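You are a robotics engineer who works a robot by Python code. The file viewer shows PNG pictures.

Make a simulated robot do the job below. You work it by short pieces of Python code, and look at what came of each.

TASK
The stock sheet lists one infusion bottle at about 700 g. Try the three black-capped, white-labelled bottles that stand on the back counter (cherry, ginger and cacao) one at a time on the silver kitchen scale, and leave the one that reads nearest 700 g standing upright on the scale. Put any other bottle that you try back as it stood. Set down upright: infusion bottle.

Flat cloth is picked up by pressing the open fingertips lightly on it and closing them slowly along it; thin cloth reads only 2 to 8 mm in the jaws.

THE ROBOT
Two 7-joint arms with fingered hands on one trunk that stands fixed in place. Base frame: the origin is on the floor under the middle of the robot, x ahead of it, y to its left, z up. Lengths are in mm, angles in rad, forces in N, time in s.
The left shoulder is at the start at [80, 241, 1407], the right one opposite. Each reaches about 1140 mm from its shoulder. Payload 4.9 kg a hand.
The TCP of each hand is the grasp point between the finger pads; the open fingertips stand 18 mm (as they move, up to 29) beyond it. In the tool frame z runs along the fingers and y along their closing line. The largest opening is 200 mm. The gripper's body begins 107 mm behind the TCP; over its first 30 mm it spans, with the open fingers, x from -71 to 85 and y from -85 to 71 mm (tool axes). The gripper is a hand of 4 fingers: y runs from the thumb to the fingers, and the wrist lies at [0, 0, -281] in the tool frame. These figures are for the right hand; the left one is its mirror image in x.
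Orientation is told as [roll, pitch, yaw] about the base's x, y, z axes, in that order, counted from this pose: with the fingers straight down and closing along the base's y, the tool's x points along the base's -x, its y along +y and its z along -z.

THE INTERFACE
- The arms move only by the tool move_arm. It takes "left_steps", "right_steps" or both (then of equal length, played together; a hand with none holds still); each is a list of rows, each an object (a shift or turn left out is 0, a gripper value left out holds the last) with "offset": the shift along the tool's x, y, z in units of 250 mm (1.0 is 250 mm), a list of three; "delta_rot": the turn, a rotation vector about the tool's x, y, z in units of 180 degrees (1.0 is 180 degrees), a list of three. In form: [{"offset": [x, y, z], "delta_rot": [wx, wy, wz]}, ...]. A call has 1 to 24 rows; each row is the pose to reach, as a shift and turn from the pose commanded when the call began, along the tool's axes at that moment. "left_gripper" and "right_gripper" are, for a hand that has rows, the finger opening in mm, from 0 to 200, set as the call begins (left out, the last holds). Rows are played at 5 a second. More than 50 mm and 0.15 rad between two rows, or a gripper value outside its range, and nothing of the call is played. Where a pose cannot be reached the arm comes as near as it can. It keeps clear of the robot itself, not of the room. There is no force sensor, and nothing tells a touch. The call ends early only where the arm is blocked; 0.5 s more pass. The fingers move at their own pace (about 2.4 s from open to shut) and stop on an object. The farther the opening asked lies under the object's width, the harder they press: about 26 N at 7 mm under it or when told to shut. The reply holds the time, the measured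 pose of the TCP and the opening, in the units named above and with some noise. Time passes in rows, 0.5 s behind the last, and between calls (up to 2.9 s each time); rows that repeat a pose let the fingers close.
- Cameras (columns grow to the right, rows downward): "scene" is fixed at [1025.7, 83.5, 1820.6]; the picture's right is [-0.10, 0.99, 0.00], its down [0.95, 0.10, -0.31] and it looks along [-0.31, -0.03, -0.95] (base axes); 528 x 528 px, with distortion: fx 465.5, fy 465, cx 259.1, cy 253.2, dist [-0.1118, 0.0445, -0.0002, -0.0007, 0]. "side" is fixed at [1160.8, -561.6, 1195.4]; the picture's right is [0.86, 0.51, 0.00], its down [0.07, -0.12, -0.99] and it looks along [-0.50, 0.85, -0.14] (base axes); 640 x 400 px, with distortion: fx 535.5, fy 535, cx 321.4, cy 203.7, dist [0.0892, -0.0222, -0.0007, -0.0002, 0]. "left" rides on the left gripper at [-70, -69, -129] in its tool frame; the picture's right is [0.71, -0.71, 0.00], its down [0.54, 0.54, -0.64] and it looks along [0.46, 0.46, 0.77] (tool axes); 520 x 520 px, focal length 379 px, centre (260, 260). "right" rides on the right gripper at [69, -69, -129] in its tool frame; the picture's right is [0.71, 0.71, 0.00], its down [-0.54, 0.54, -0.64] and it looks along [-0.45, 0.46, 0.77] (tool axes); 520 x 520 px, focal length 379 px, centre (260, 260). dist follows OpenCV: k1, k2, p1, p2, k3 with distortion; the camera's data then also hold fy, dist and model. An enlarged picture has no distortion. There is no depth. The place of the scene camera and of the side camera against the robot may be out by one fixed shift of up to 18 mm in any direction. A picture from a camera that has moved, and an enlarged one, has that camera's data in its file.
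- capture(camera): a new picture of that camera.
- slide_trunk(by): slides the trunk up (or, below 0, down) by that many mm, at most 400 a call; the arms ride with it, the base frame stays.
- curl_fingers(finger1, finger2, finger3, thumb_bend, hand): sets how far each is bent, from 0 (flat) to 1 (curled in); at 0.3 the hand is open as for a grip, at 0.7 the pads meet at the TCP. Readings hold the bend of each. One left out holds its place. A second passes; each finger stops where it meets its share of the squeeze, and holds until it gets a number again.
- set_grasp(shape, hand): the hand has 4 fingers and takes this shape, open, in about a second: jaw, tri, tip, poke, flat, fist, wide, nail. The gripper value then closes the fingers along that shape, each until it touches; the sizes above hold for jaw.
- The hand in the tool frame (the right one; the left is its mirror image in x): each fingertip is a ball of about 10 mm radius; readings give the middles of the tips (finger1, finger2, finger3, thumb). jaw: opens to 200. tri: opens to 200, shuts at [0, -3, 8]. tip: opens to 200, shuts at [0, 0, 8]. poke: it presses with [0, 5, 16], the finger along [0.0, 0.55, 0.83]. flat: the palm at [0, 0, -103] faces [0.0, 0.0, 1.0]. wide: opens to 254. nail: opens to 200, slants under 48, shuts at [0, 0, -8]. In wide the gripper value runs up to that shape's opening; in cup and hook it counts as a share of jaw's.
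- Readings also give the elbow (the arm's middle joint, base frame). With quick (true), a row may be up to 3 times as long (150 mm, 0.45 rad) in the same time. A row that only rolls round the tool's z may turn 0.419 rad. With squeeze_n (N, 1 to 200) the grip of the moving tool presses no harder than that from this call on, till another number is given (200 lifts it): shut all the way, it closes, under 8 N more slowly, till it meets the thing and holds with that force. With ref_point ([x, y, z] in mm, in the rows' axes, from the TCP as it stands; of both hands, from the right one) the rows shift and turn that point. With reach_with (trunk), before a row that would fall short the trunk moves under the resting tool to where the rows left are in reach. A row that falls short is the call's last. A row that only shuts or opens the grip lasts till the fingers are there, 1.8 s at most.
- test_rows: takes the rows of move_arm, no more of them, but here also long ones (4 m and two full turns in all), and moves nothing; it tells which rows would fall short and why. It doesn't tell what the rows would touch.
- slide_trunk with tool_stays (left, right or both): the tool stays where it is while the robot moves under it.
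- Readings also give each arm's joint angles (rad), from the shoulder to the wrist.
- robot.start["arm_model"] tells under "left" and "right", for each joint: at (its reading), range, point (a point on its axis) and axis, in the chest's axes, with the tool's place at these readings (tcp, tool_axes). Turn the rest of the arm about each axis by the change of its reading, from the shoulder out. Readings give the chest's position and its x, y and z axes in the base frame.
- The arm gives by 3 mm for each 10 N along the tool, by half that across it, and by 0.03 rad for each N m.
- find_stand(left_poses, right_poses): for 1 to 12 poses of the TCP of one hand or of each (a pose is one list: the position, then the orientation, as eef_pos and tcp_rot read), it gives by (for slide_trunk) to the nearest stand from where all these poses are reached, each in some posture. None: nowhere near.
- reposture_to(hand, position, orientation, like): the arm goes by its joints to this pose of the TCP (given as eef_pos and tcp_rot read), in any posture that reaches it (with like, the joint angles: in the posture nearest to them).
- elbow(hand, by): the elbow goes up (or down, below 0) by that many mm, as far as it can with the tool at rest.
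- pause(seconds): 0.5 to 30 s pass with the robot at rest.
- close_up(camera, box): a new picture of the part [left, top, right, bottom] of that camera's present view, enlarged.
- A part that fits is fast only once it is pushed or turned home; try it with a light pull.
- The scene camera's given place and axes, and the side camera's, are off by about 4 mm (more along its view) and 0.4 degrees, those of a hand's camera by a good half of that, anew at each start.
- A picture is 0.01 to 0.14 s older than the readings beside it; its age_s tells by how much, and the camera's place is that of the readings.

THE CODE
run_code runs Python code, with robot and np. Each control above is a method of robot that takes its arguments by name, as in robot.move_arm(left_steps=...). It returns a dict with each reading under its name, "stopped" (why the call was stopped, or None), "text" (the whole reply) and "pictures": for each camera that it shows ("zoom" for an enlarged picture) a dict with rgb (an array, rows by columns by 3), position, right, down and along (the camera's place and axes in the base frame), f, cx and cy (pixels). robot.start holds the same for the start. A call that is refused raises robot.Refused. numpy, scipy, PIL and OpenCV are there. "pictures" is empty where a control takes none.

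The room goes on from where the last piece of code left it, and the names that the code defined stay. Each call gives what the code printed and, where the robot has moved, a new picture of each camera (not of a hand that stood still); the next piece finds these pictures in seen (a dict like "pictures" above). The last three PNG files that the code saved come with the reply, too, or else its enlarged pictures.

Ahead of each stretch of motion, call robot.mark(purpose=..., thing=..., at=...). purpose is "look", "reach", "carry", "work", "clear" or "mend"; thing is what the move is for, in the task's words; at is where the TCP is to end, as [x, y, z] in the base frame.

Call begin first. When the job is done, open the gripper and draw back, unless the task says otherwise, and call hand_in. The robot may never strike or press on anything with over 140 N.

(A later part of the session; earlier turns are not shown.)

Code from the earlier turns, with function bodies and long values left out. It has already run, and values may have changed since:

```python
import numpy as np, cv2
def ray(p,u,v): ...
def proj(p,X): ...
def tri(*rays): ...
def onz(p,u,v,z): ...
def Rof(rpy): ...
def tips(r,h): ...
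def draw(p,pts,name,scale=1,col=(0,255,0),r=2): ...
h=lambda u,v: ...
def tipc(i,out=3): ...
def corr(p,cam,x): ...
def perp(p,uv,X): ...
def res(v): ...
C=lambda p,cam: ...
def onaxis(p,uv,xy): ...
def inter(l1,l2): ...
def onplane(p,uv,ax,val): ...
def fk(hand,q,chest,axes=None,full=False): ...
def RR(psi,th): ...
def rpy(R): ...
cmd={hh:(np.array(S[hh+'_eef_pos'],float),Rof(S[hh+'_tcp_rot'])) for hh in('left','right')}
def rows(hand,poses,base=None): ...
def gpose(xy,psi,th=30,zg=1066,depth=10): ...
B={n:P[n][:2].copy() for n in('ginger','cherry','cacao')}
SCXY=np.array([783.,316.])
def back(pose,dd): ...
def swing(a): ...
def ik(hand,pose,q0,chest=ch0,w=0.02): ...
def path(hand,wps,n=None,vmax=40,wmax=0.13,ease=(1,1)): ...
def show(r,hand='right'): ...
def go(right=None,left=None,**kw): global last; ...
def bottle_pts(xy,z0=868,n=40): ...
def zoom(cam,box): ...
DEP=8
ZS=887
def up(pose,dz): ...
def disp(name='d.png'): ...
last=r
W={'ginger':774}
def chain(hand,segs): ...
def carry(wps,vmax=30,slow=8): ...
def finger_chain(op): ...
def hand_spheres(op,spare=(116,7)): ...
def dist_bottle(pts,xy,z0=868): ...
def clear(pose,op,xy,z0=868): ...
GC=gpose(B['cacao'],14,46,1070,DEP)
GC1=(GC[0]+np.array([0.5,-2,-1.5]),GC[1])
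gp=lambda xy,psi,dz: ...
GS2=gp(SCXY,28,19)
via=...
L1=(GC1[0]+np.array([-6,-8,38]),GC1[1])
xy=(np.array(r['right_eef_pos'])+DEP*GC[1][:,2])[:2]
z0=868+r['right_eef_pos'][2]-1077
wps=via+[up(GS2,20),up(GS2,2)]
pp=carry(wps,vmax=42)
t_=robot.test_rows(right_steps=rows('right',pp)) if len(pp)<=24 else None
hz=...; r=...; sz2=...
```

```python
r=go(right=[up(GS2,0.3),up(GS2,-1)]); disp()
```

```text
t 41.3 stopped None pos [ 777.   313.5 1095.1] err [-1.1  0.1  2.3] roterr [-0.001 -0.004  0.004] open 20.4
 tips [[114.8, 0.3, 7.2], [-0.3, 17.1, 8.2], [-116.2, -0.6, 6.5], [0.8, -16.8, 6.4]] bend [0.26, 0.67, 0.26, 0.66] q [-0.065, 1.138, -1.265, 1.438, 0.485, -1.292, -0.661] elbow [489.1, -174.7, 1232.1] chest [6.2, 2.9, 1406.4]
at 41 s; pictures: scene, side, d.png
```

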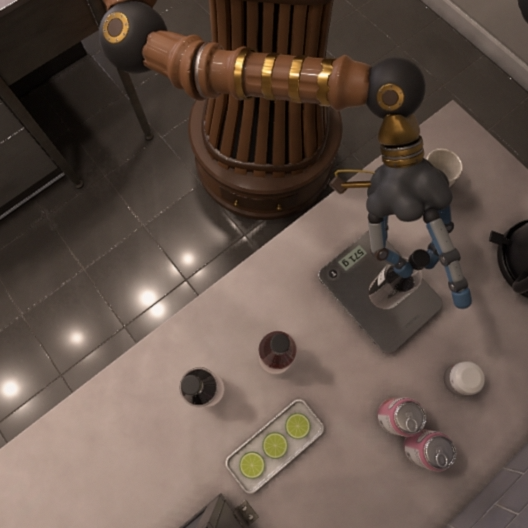

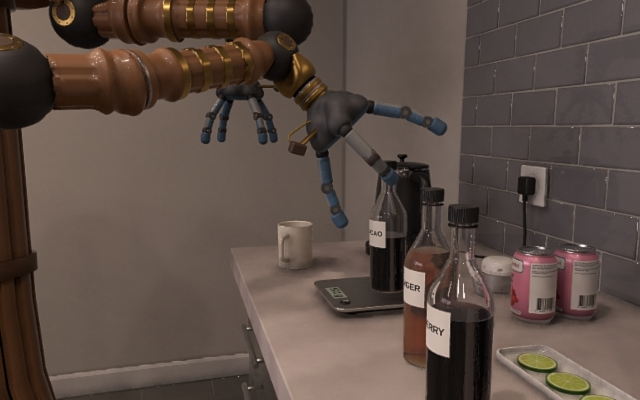

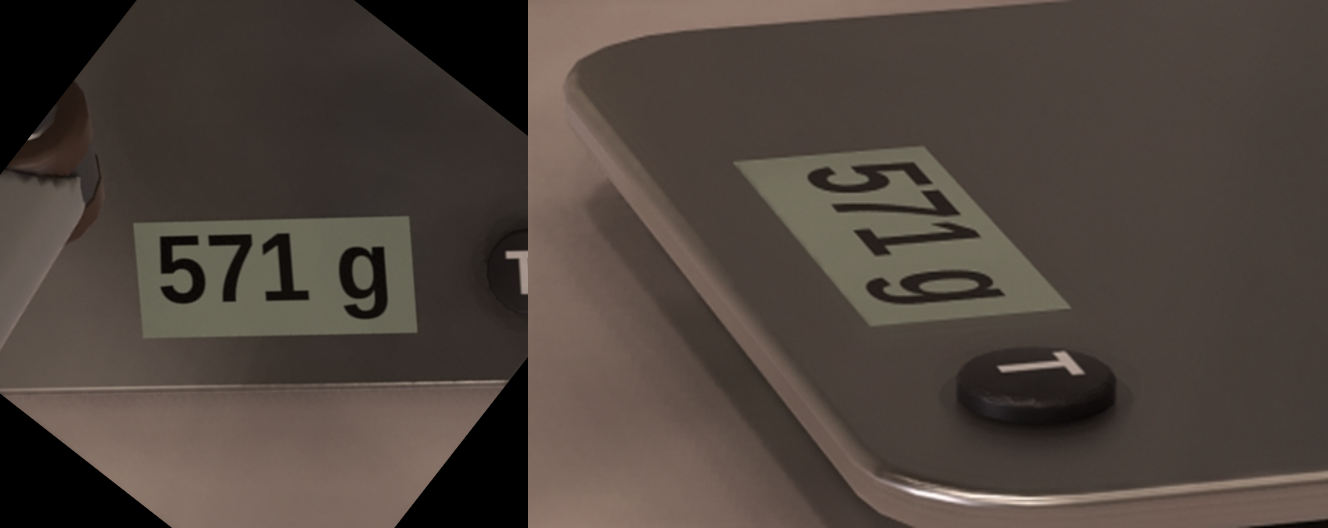

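```python
robot.mark(purpose='clear',thing='cacao bottle',at=list(map(float,cmd['right'][0])))
r=go(right=[cmd['right']],right_gripper=48); disp('d0.png')
robot.mark(purpose='look',thing='kitchen scale',at=list(map(float,cmd['right'][0])))
r=robot.pause(seconds=1.0); last=r; show(r); disp()
hz=zoom('right',[130,0,490,360])
draw(hz,bottle_pts(SCXY,ZS)+list(tips(last,'right')),'a.png',2,r=1)
```

```text
t 43.0 stopped None pos [ 779.7  313.3 1092.5] err [ 1.6 -0.1 -0.3] roterr [-0.001 -0.004  0.003] open 48.0
 tips [[143.1, -0.1, -9.9], [0.0, 33.7, 7.8], [-144.2, 0.1, -11.4], [0.3, -34.3, 7.8]] bend [0.0, 0.6, 0.0, 0.6] q [-0.063, 1.147, -1.281, 1.435, 0.496, -1.283, -0.651] elbow [489.1, -175.3, 1234.8] chest [6.2, 3.6, 1406.8]
t 44.0 stopped None pos [ 779.8  313.3 1092.6] err [ 1.7 -0.1 -0.2] roterr [-0.001 -0.004  0.003] open 48.0
 tips [[140.6, 0.5, -9.5], [0.0, 33.7, 7.8], [-144.0, -1.0, -11.9], [0.3, -34.3, 7.8]] bend [0.0, 0.6, 0.0, 0.6] q [-0.063, 1.147, -1.281, 1.435, 0.496, -1.283, -0.651] elbow [489.1, -175.3, 1234.8] chest [6.3, 3.6, 1406.8]
at 44 s; pictures: scene, right, side, d0.png, d.png, a.png
```

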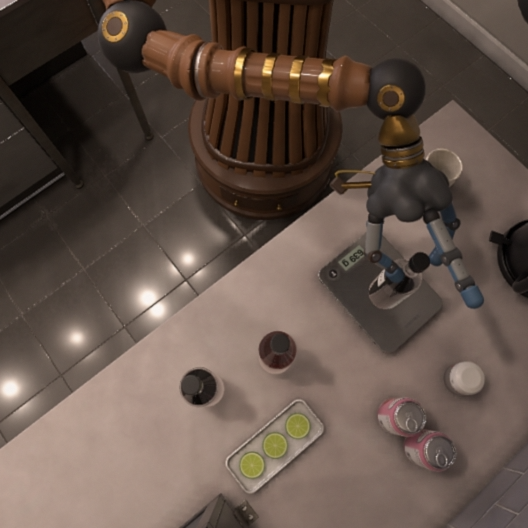

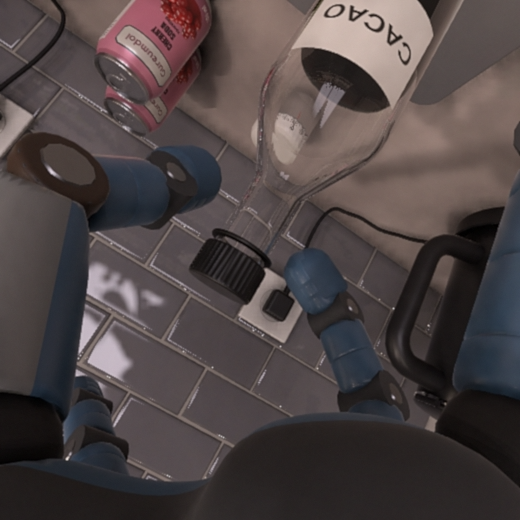

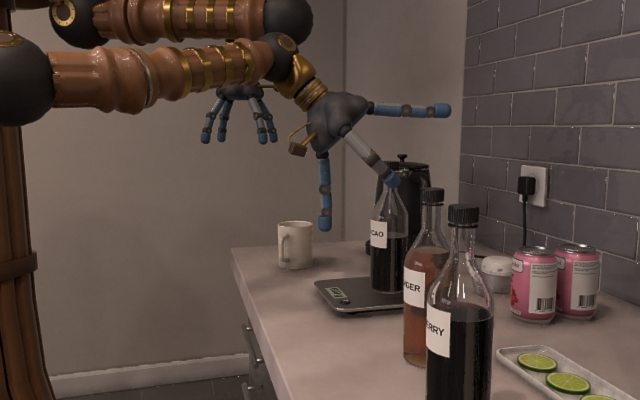

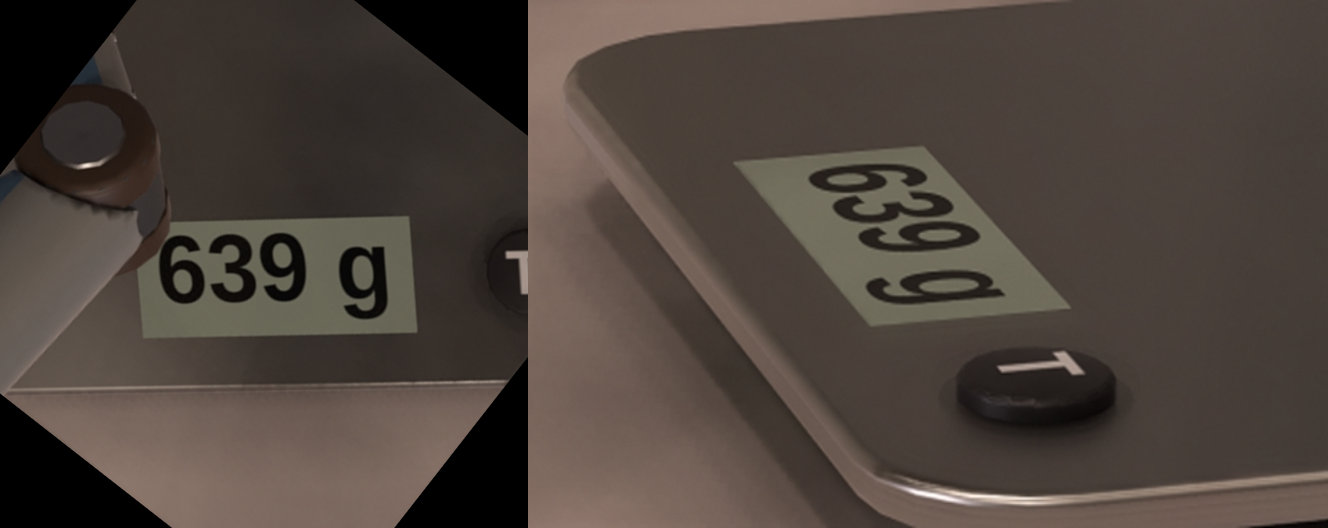

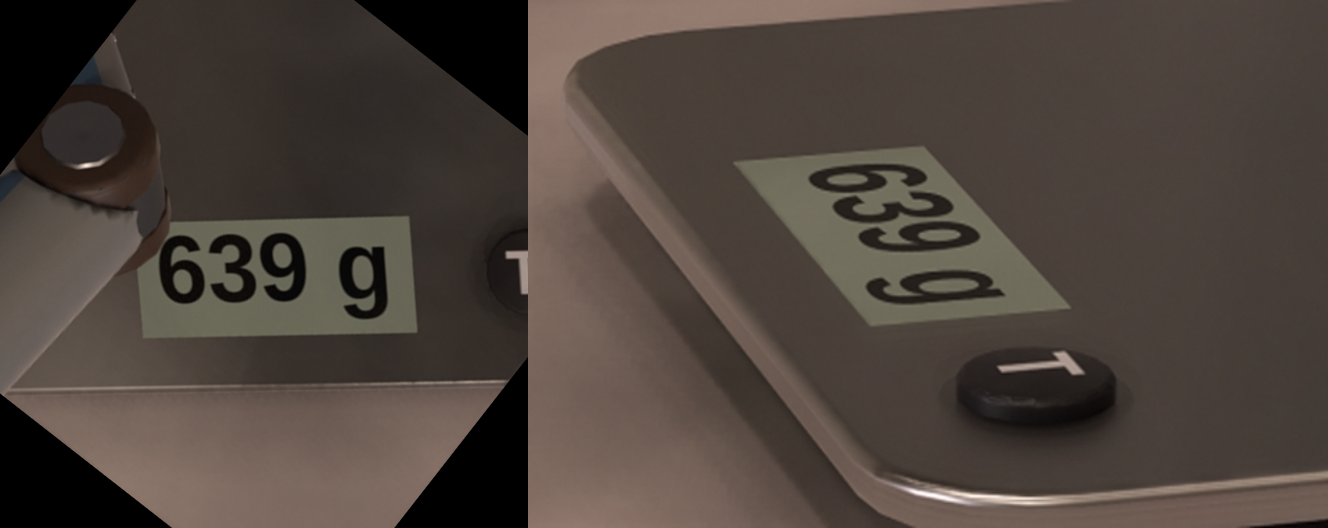

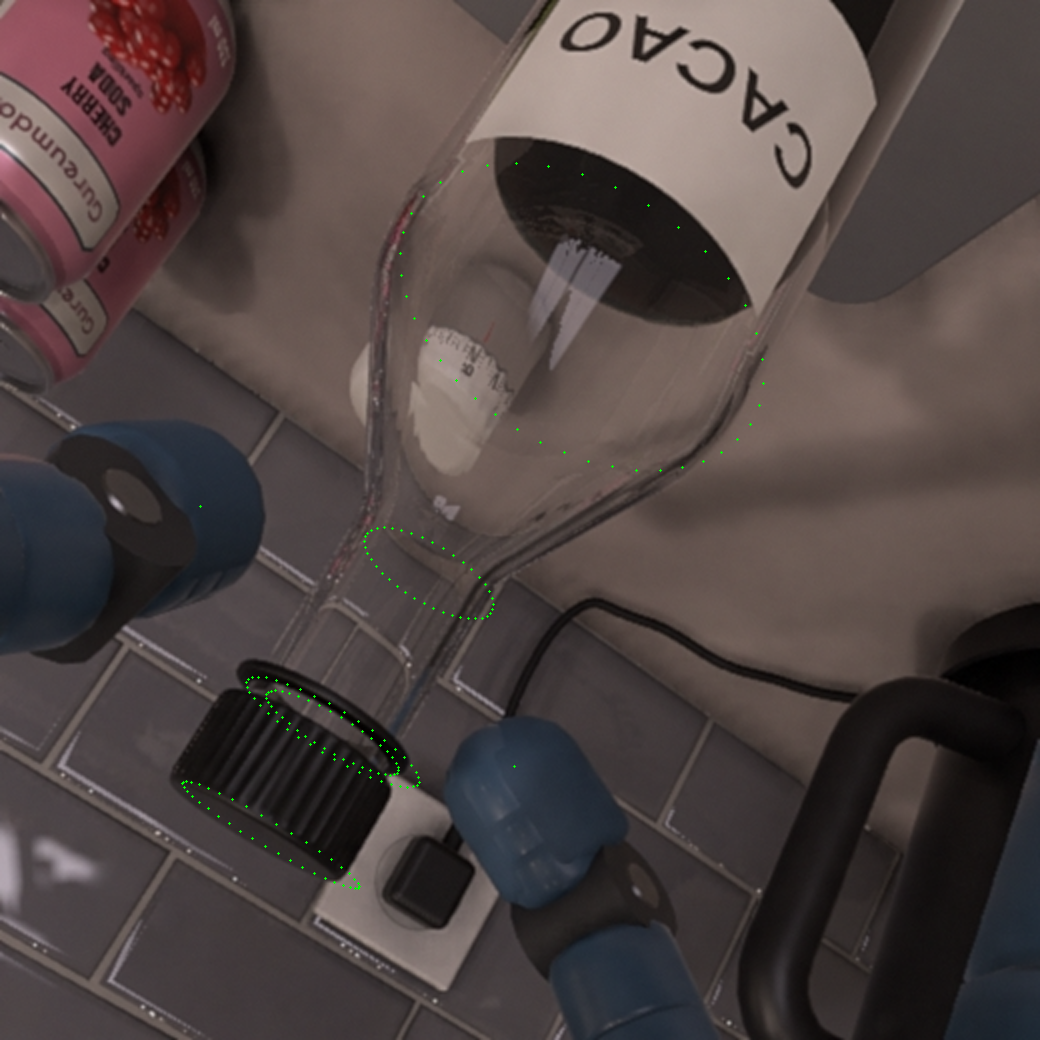

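```python
W['cacao']=639
s1=C(zoom('scene',[385,230,445,290]),'scene'); draw(s1,bottle_pts(SCXY,ZS)[-40:]+list(tips(last,'right')),'b.png',2,r=1)
s2=C(zoom('side',[355,150,425,220]),'side'); draw(s2,bottle_pts(SCXY,ZS)+list(tips(last,'right')),'c.png',2,r=1)
tp=tips(last,'right'); print('pinch centre',(tp[1]+tp[3])/2)
```

```text
pinch centre [ 784.647  315.534 1086.902]
at 44 s; pictures: b.png, c.png
```

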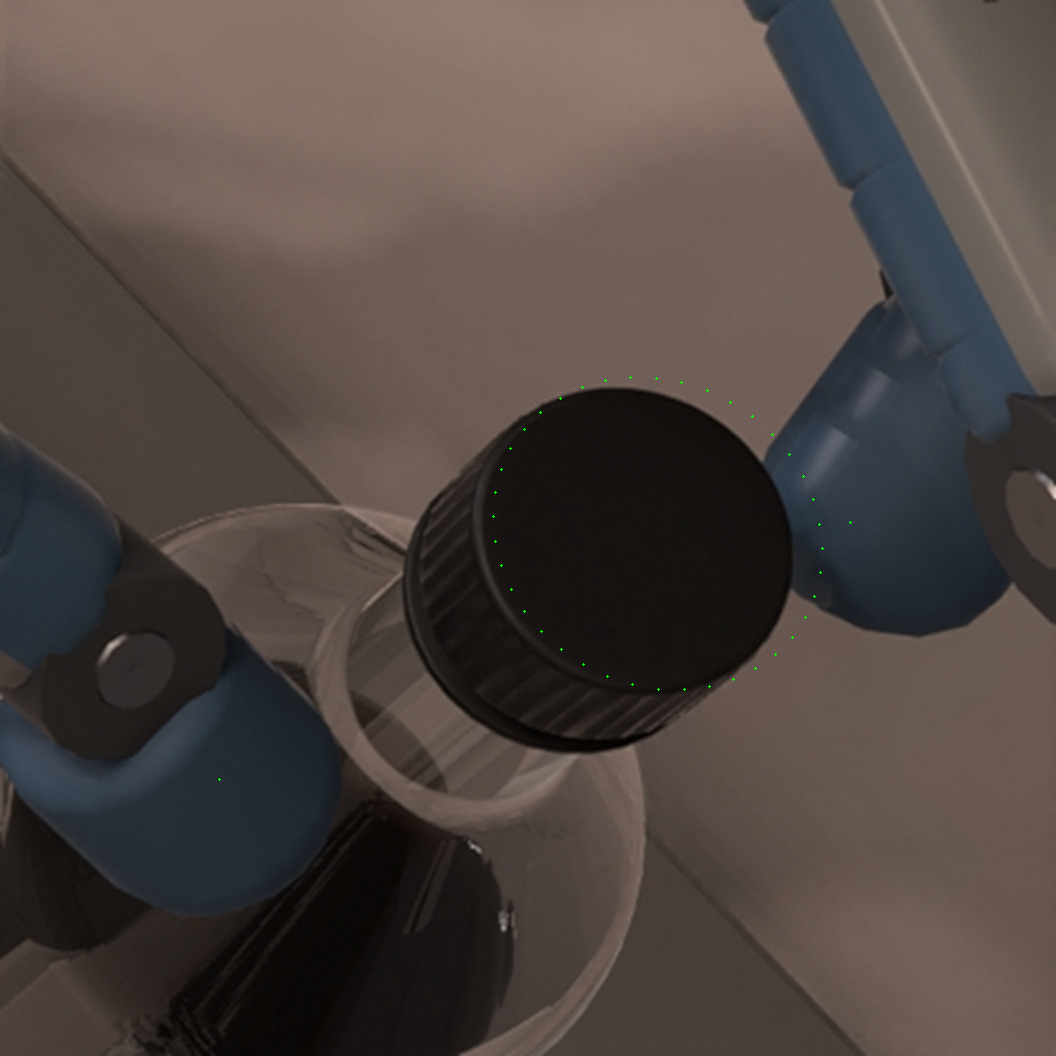

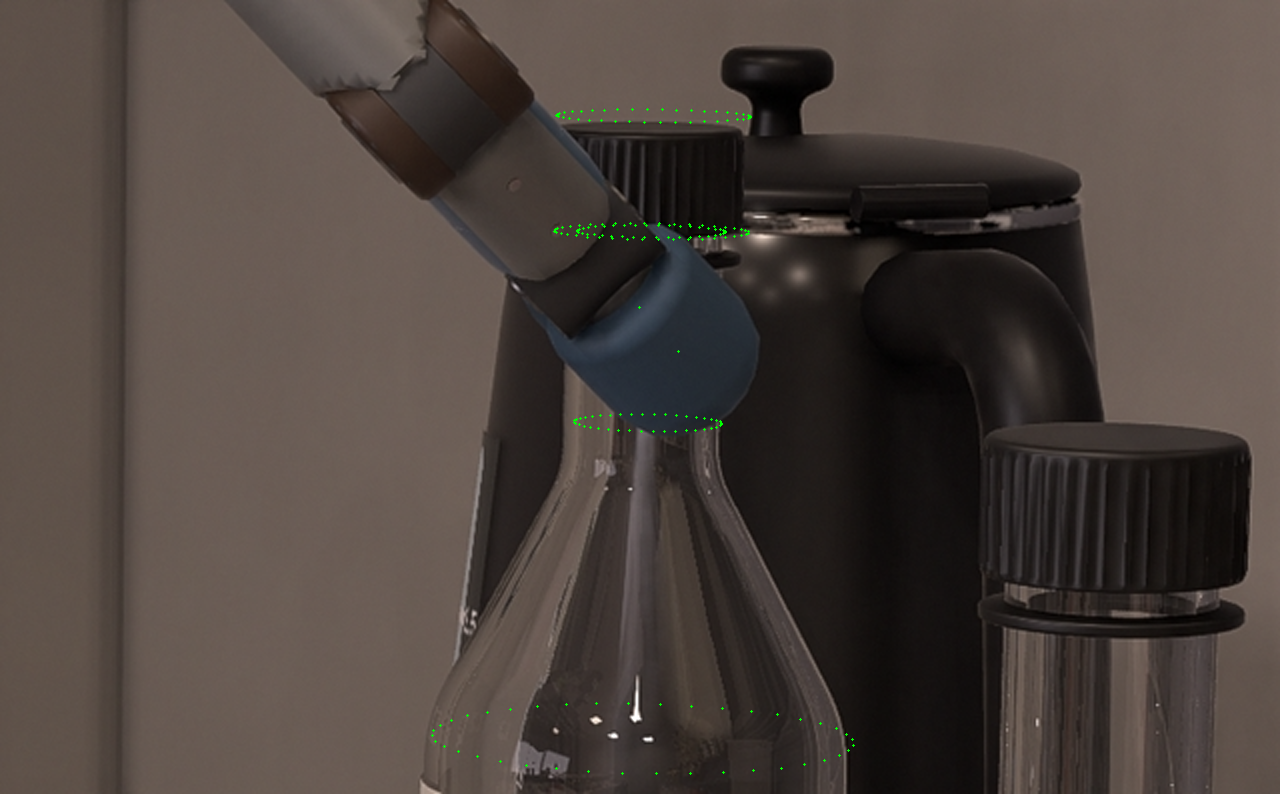

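```python
GR=(cmd['right'][0]+np.array([-2,-1,0.5]),cmd['right'][1])
robot.mark(purpose='reach',thing='cacao bottle',at=list(map(float,GR[0])))
r=go(right=[GR]*7,right_gripper=0)
tp=np.array(r['right_fingertips']); zr=r['right_eef_pos'][2]
if 15<r['right_opening']<23 and tp[1,1]-tp[3,1]<40:
    END=(np.array([GC[0][0]+1.5,GC[0][1]-0.5,zr-19-1.5]),GC[1])
    robot.mark(purpose='carry',thing='cacao bottle',at=list(map(float,END[0])))
    above=(END[0]+np.array([-3,-4,30]),END[1])
    pp=path('right',[up(GR,17)]+via[::-1]+[above,up(END,14)],vmax=42)
    print(len(pp))
    for p in pp:
        c_=p[0]+DEP*p[1][:,2]
        print(p[0].round(),[round(clear(p,19,B[n])) for n in('cherry','ginger_now')],[round(np.linalg.norm(c_[:2]-B[n])-66) for n in('cherry','ginger_now')])
    t_=robot.test_rows(right_steps=rows('right',pp)); print(t_['text'])
    if t_['text'].startswith('every row'):
        r=go(right=pp)
        z0=868+r['right_eef_pos'][2]-(zr-19)
        hz=zoom('right',[130,0,490,360])
        draw(hz,bottle_pts(B['cacao'],z0)+list(tips(last,'right')),'a.png',2,r=1)
        sz2=C(zoom('side',[380,120,640,400]),'side'); draw(sz2,bottle_pts(B['cacao'],z0),'c.png',2,r=1)
```

```text
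t 45.9 stopped None pos [ 776.6  313.1 1093.7] err [0.5 0.7 0.4] roterr [-0.001 -0.004  0.003] open 22.3
 tips [[130.5, 0.3, -1.5], [-0.1, 18.6, 7.4], [-128.5, -0.7, 0.5], [0.6, -18.7, 6.9]] bend [0.15, 0.67, 0.16, 0.65] q [-0.059, 1.145, -1.283, 1.445, 0.494, -1.29, -0.648] elbow [486.8, -181.6, 1233.4] chest [6.4, 3.5, 1406.7]
23
[ 776.  312. 1099.] [325, 184] [338, 192]
[ 776.  312. 1111.] [327, 186] [338, 192]
[ 780.  294. 1119.] [312, 174] [321, 175]
[ 785.  265. 1120.] [289, 154] [294, 149]
[ 789.  232. 1120.] [264, 132] [266, 122]
[ 793.  195. 1120.] [240, 111] [235, 95]
[ 798.  156. 1120.] [214, 95] [204, 71]
[ 806.  118. 1120.] [188, 84] [174, 54]
[ 816.   79. 1120.] [164, 82] [144, 45]
[ 829.   42. 1120.] [137, 83] [117, 47]
[ 843.    6. 1120.] [111, 90] [93, 60]
[ 861.  -29. 1120.] [92, 105] [73, 80]
[ 883.  -64. 1120.] [84, 122] [58, 106]
[ 909.  -93. 1120.] [83, 141] [49, 131]
[ 940. -115. 1120.] [71, 155] [45, 152]
[ 977. -132. 1120.] [64, 168] [47, 175]
[1012. -134. 1120.] [56, 172] [47, 187]
[1042. -116. 1119.] [39, 163] [37, 182]
[1066.  -95. 1117.] [31, 155] [32, 178]
[1084.  -76. 1111.] [30, 147] [34, 174]
[1092.  -66. 1102.] [21, 141] [36, 172]
[1095.  -63. 1092.] [15, 134] [37, 172]
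[1095.  -62. 1087.] [15, 131] [37, 172]
every row is in reach
right fingertips at the last pose, as now bent (base frame): [[1002.0, -85.0, 999.0], [1095.0, -43.0, 1084.0], [1185.0, -39.0, 1177.0], [1104.0, -79.0, 1084.0]]
t 51.1 stopped None pos [1095.3  -60.3 1088.4] err [0.2 1.8 1.2] roterr [-0.001 -0.    -0.   ] open 21.4
 tips [[121.1, -0.2, 3.4], [0.2, 17.4, 6.9], [-129.1, -0.3, 0.6], [0.6, -18.7, 6.9]] bend [0.22, 0.68, 0.16, 0.65] q [0.143, 1.276, -1.108, 0.698, 0.822, -0.873, -1.271] elbow [514.5, -265.6, 1294.1] chest [9.1, 2.1, 1406.9]
at 51 s; pictures: scene, right, side, a.png, c.png
```

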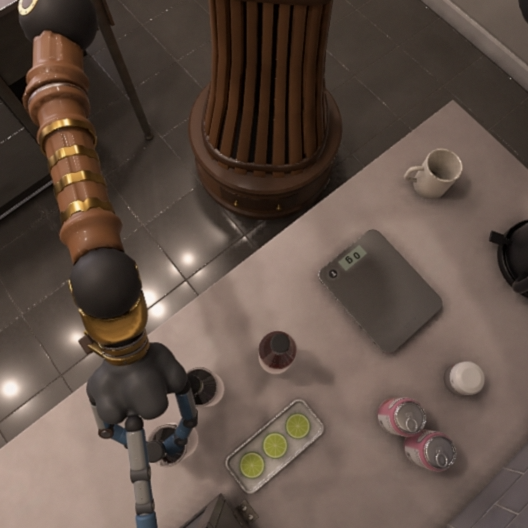

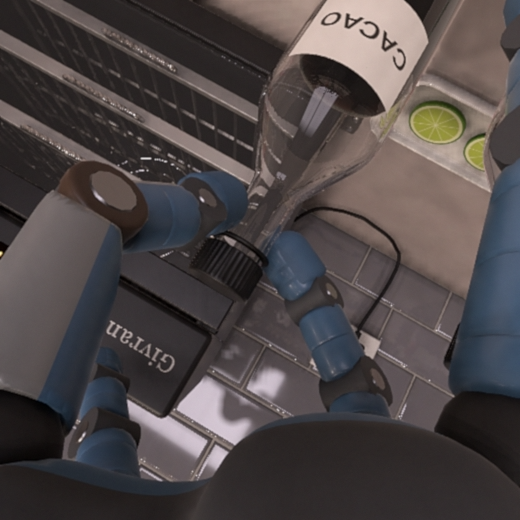

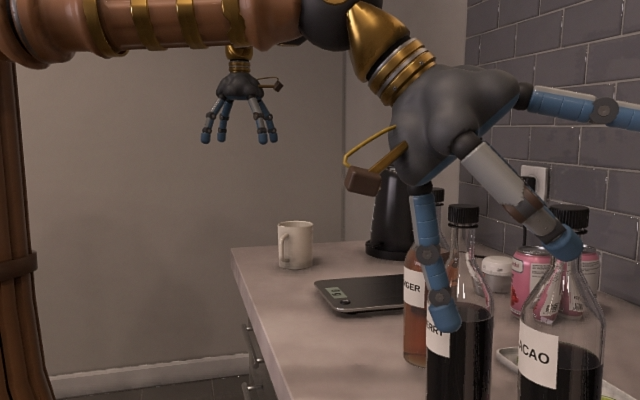

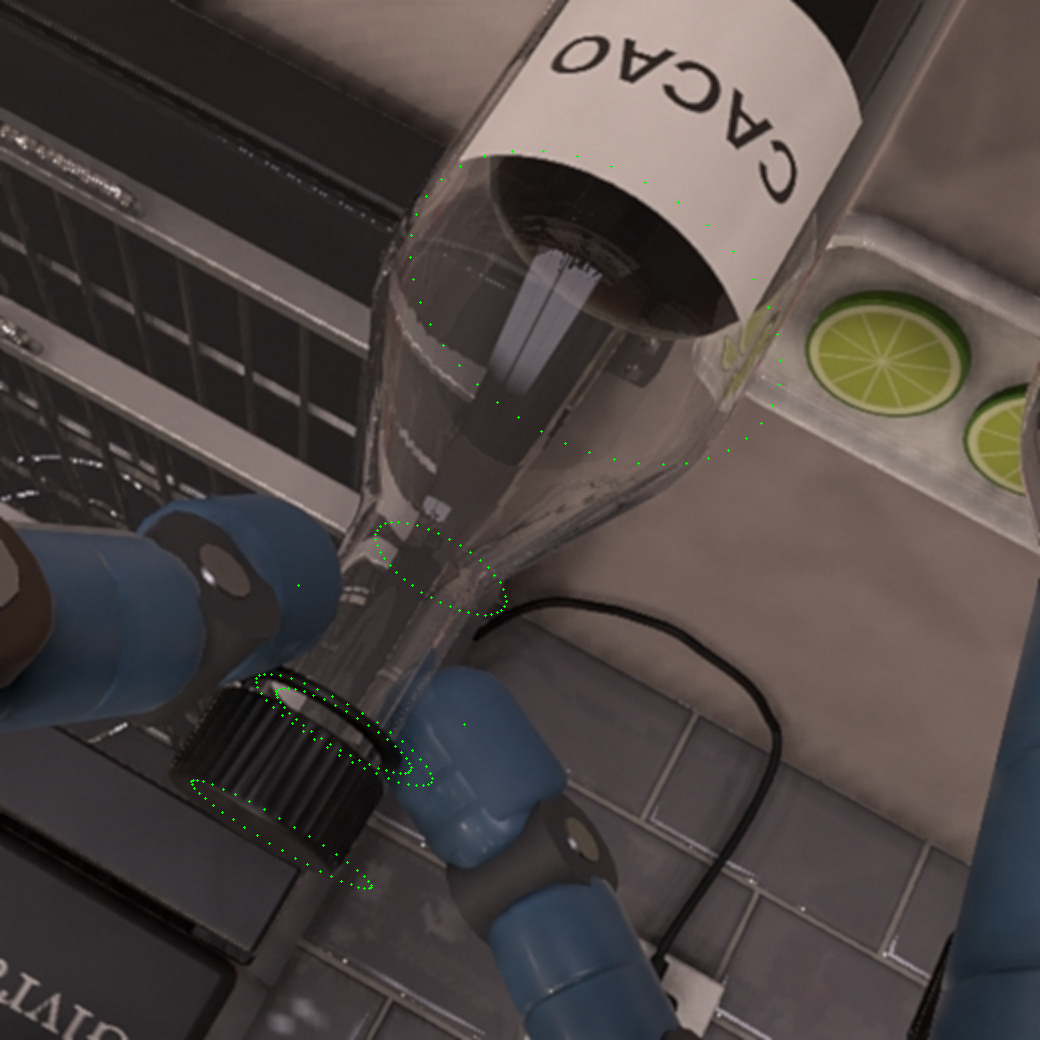

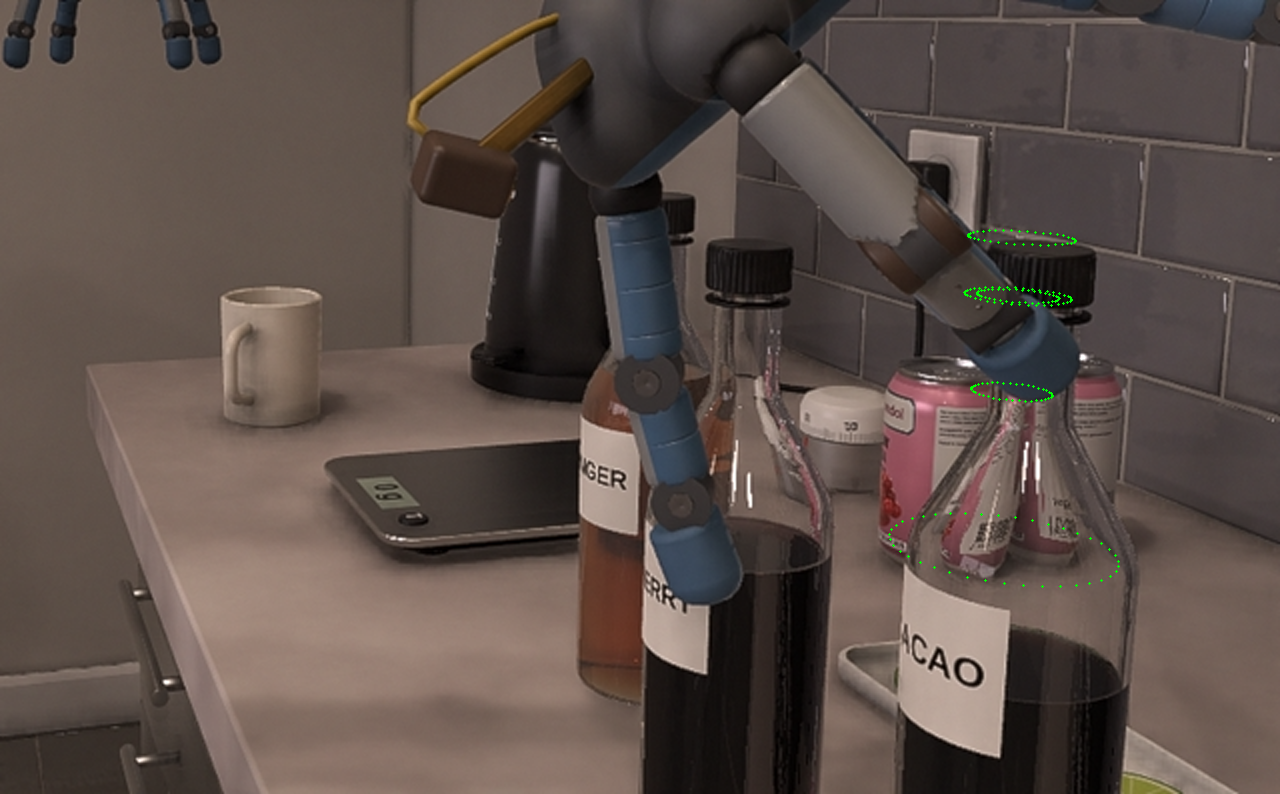

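```python
END=(np.array([1091.5,-62.5,1073.0]),GC[1])
r=go(right=path('right',[up(END,6),END],n=5))
hz=zoom('right',[130,0,490,360])
draw(hz,bottle_pts(B['cacao'])+list(tips(last,'right')),'a.png',2,r=1)
sz2=C(zoom('side',[380,120,640,400]),'side'); draw(sz2,bottle_pts(B['cacao']),'c.png',2,r=1)
```

```text
t 52.4 stopped None pos [1093.1  -61.8 1077.1] err [1.6 0.7 4.1] roterr [-0.002 -0.003 -0.004] open 21.5
 tips [[121.1, -0.2, 3.4], [-1.2, 16.9, 7.1], [-129.1, -0.3, 0.6], [0.6, -18.7, 6.9]] bend [0.22, 0.68, 0.16, 0.65] q [0.148, 1.258, -1.112, 0.709, 0.808, -0.862, -1.262] elbow [510.4, -265.8, 1285.5] chest [7.8, 2.1, 1407.8]
at 52 s; pictures: scene, right, side, a.png, c.png
```

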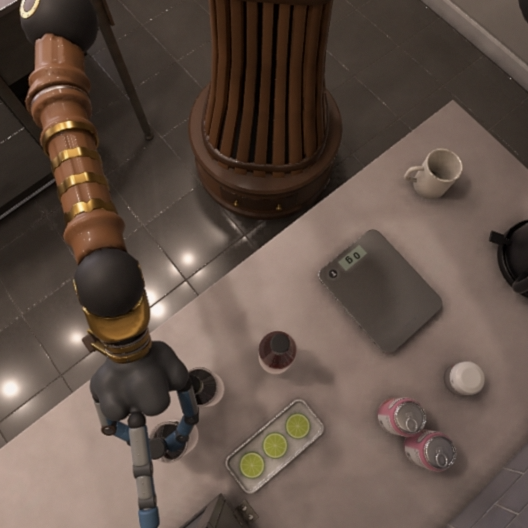

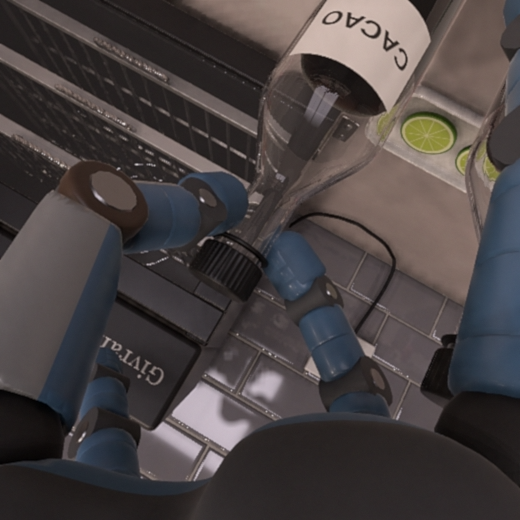

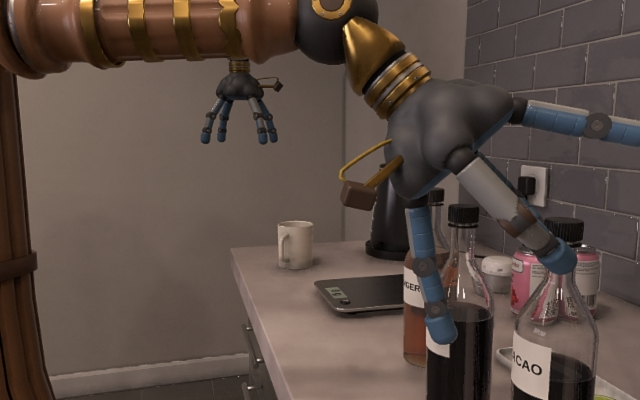

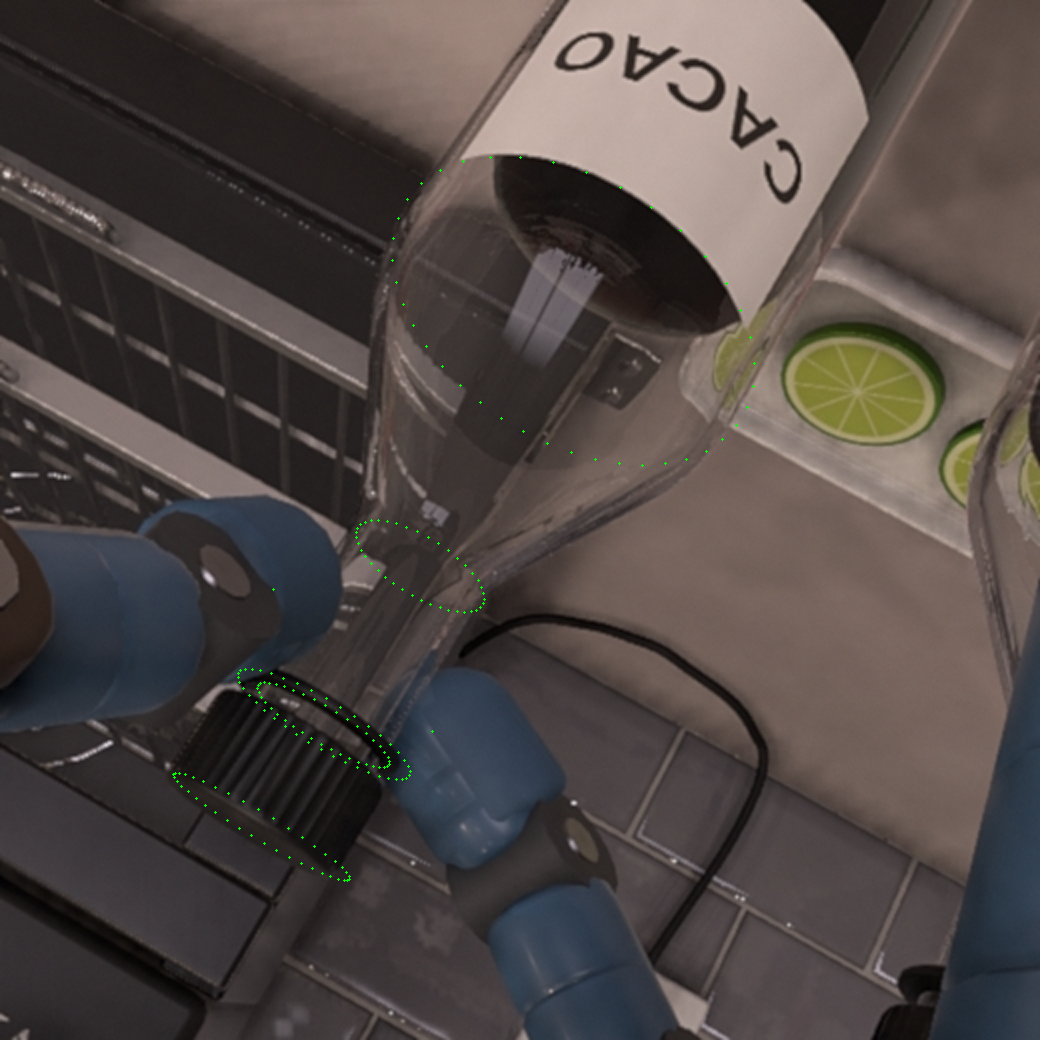

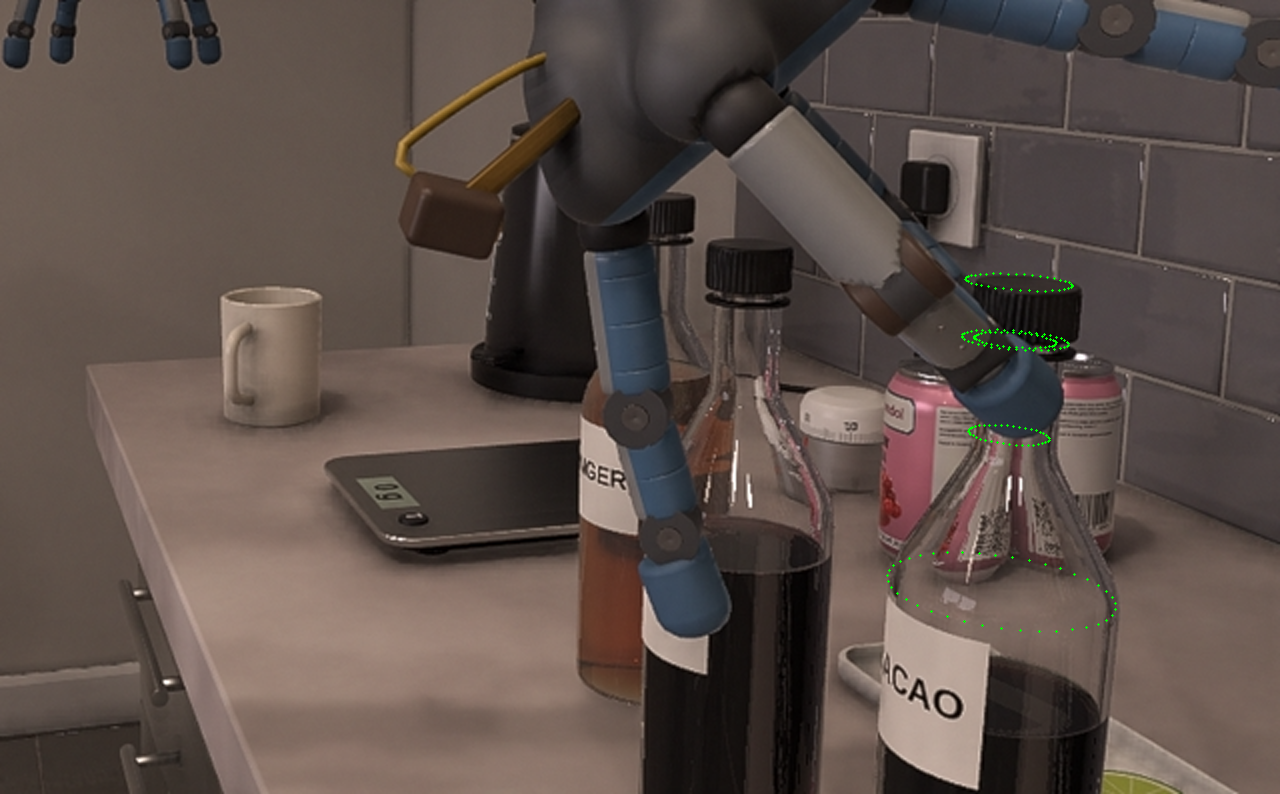

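```python
GH=gpose(B['cherry'],22,32,1070,6.5)
wps=[back(END,60),(np.array([1005,-78,1138.]),RR(15,44)),(np.array([955,-62,1130.]),RR(19,37)),back(GH,62),back(GH,45)]
pp=path('right',wps,vmax=32)
print(clear(END,44,B['cherry']),len(pp))
for p in pp+[back(GH,20),GH]: print(p[0].round(),[round(clear(p,44,B[n])) for n in('cacao','cherry','ginger_now')])
print(robot.test_rows(right_steps=rows('right',pp+[GH]))['text'])
```

```text
8.426084302432493 10
[1087.  -64. 1079.] [9, 10, 126]
[1075.  -68. 1095.] [11, 11, 124]
[1056.  -72. 1112.] [25, 10, 121]
[1033.  -76. 1128.] [48, 13, 120]
[1007.  -78. 1138.] [72, 20, 120]
[ 977.  -73. 1136.] [93, 26, 112]
[ 955.  -62. 1130.] [107, 37, 100]
[ 952.  -46. 1111.] [102, 35, 80]
[ 958.  -39. 1100.] [95, 28, 72]
[ 965.  -37. 1097.] [88, 24, 69]
[ 985.  -29. 1084.] [68, 11, 58]
[1000.  -23. 1073.] [53, 10, 52]
every row is in reach
right fingertips at the last pose, as now bent (base frame): [[944.0, -45.0, 970.0], [1000.0, -4.0, 1072.0], [1064.0, 4.0, 1184.0], [1013.0, -38.0, 1071.0]]
at 52 s; pictures: scene, side
```

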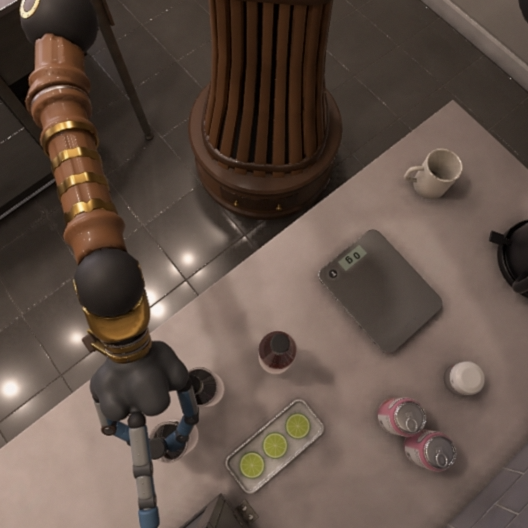

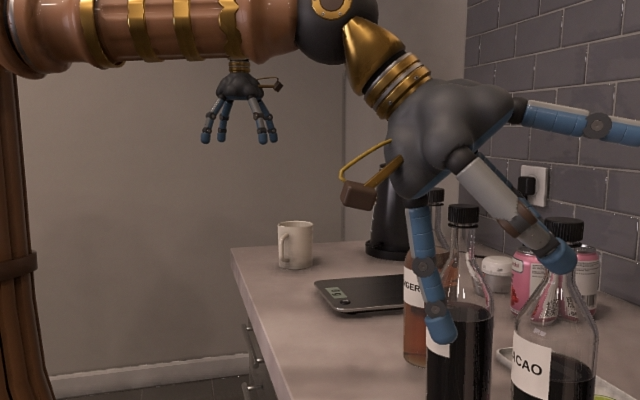

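```python
robot.mark(purpose='clear',thing='cacao bottle',at=list(map(float,back(END,60)[0])))
r=go(right=[cmd['right']],right_gripper=44)
b1=back(END,60); b1=(b1[0]+np.array([2,-1,9]),b1[1])
wps=[b1,(np.array([1005,-82,1152.]),RR(15,44)),(np.array([953,-64,1140.]),RR(19,37)),back(GH,64),back(GH,45)]
pp=path('right',wps,vmax=28)
cl=[[round(clear(p,46,B[n])) for n in('cacao','cherry')] for p in pp]; print(cl)
if r['right_opening']>39 and np.min(cl)>=7:
    robot.mark(purpose='reach',thing='cherry bottle',at=list(map(float,GH[0])))
    r=go(right=pp)
    hz=zoom('right',[130,0,490,360])
    draw(hz,bottle_pts(B['cherry'])+list(tips(last,'right')),'a.png',2,r=1)
    sz=C(zoom('scene',[110,310,310,510]),'scene'); draw(sz,bottle_pts(B['cacao'])+bottle_pts(B['cherry']),'b.png',2,r=1)
    sz2=C(zoom('side',[380,120,640,400]),'side'); draw(sz2,bottle_pts(B['cacao'])+bottle_pts(B['cherry']),'c.png',2,r=1)
```

```text
t 54.7 stopped None pos [1091.1  -61.5 1073.5] err [-0.4  1.   0.5] roterr [ 0.001 -0.004 -0.   ] open 44.6
 tips [[147.0, 0.6, -13.5], [0.0, 31.5, 8.6], [-144.4, 0.2, -10.8], [-0.4, -32.2, 8.2]] bend [0.0, 0.61, 0.0, 0.61] q [0.15, 1.255, -1.112, 0.712, 0.805, -0.859, -1.26] elbow [510.6, -264.2, 1284.0] chest [7.5, 2.0, 1407.8]
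[[10, 10], [9, 13], [12, 16], [24, 17], [42, 21], [64, 28], [82, 34], [97, 37], [110, 44], [110, 43], [104, 38], [101, 35], [91, 27], [88, 25]]
t 57.7 stopped None pos [ 963.5  -35.1 1099.3] err [-1.5  2.   2. ] roterr [-0.004  0.001  0.002] open 44.6
 tips [[147.0, 0.6, -13.5], [0.0, 31.5, 8.6], [-144.4, 0.2, -10.8], [-0.4, -32.2, 8.2]] bend [0.0, 0.61, 0.0, 0.61] q [0.531, 1.025, -1.271, 1.506, 0.503, -0.881, -1.005] elbow [434.3, -400.1, 1181.7] chest [6.5, 3.6, 1406.0]
at 58 s; pictures: scene, right, side, a.png, b.png, c.png
```

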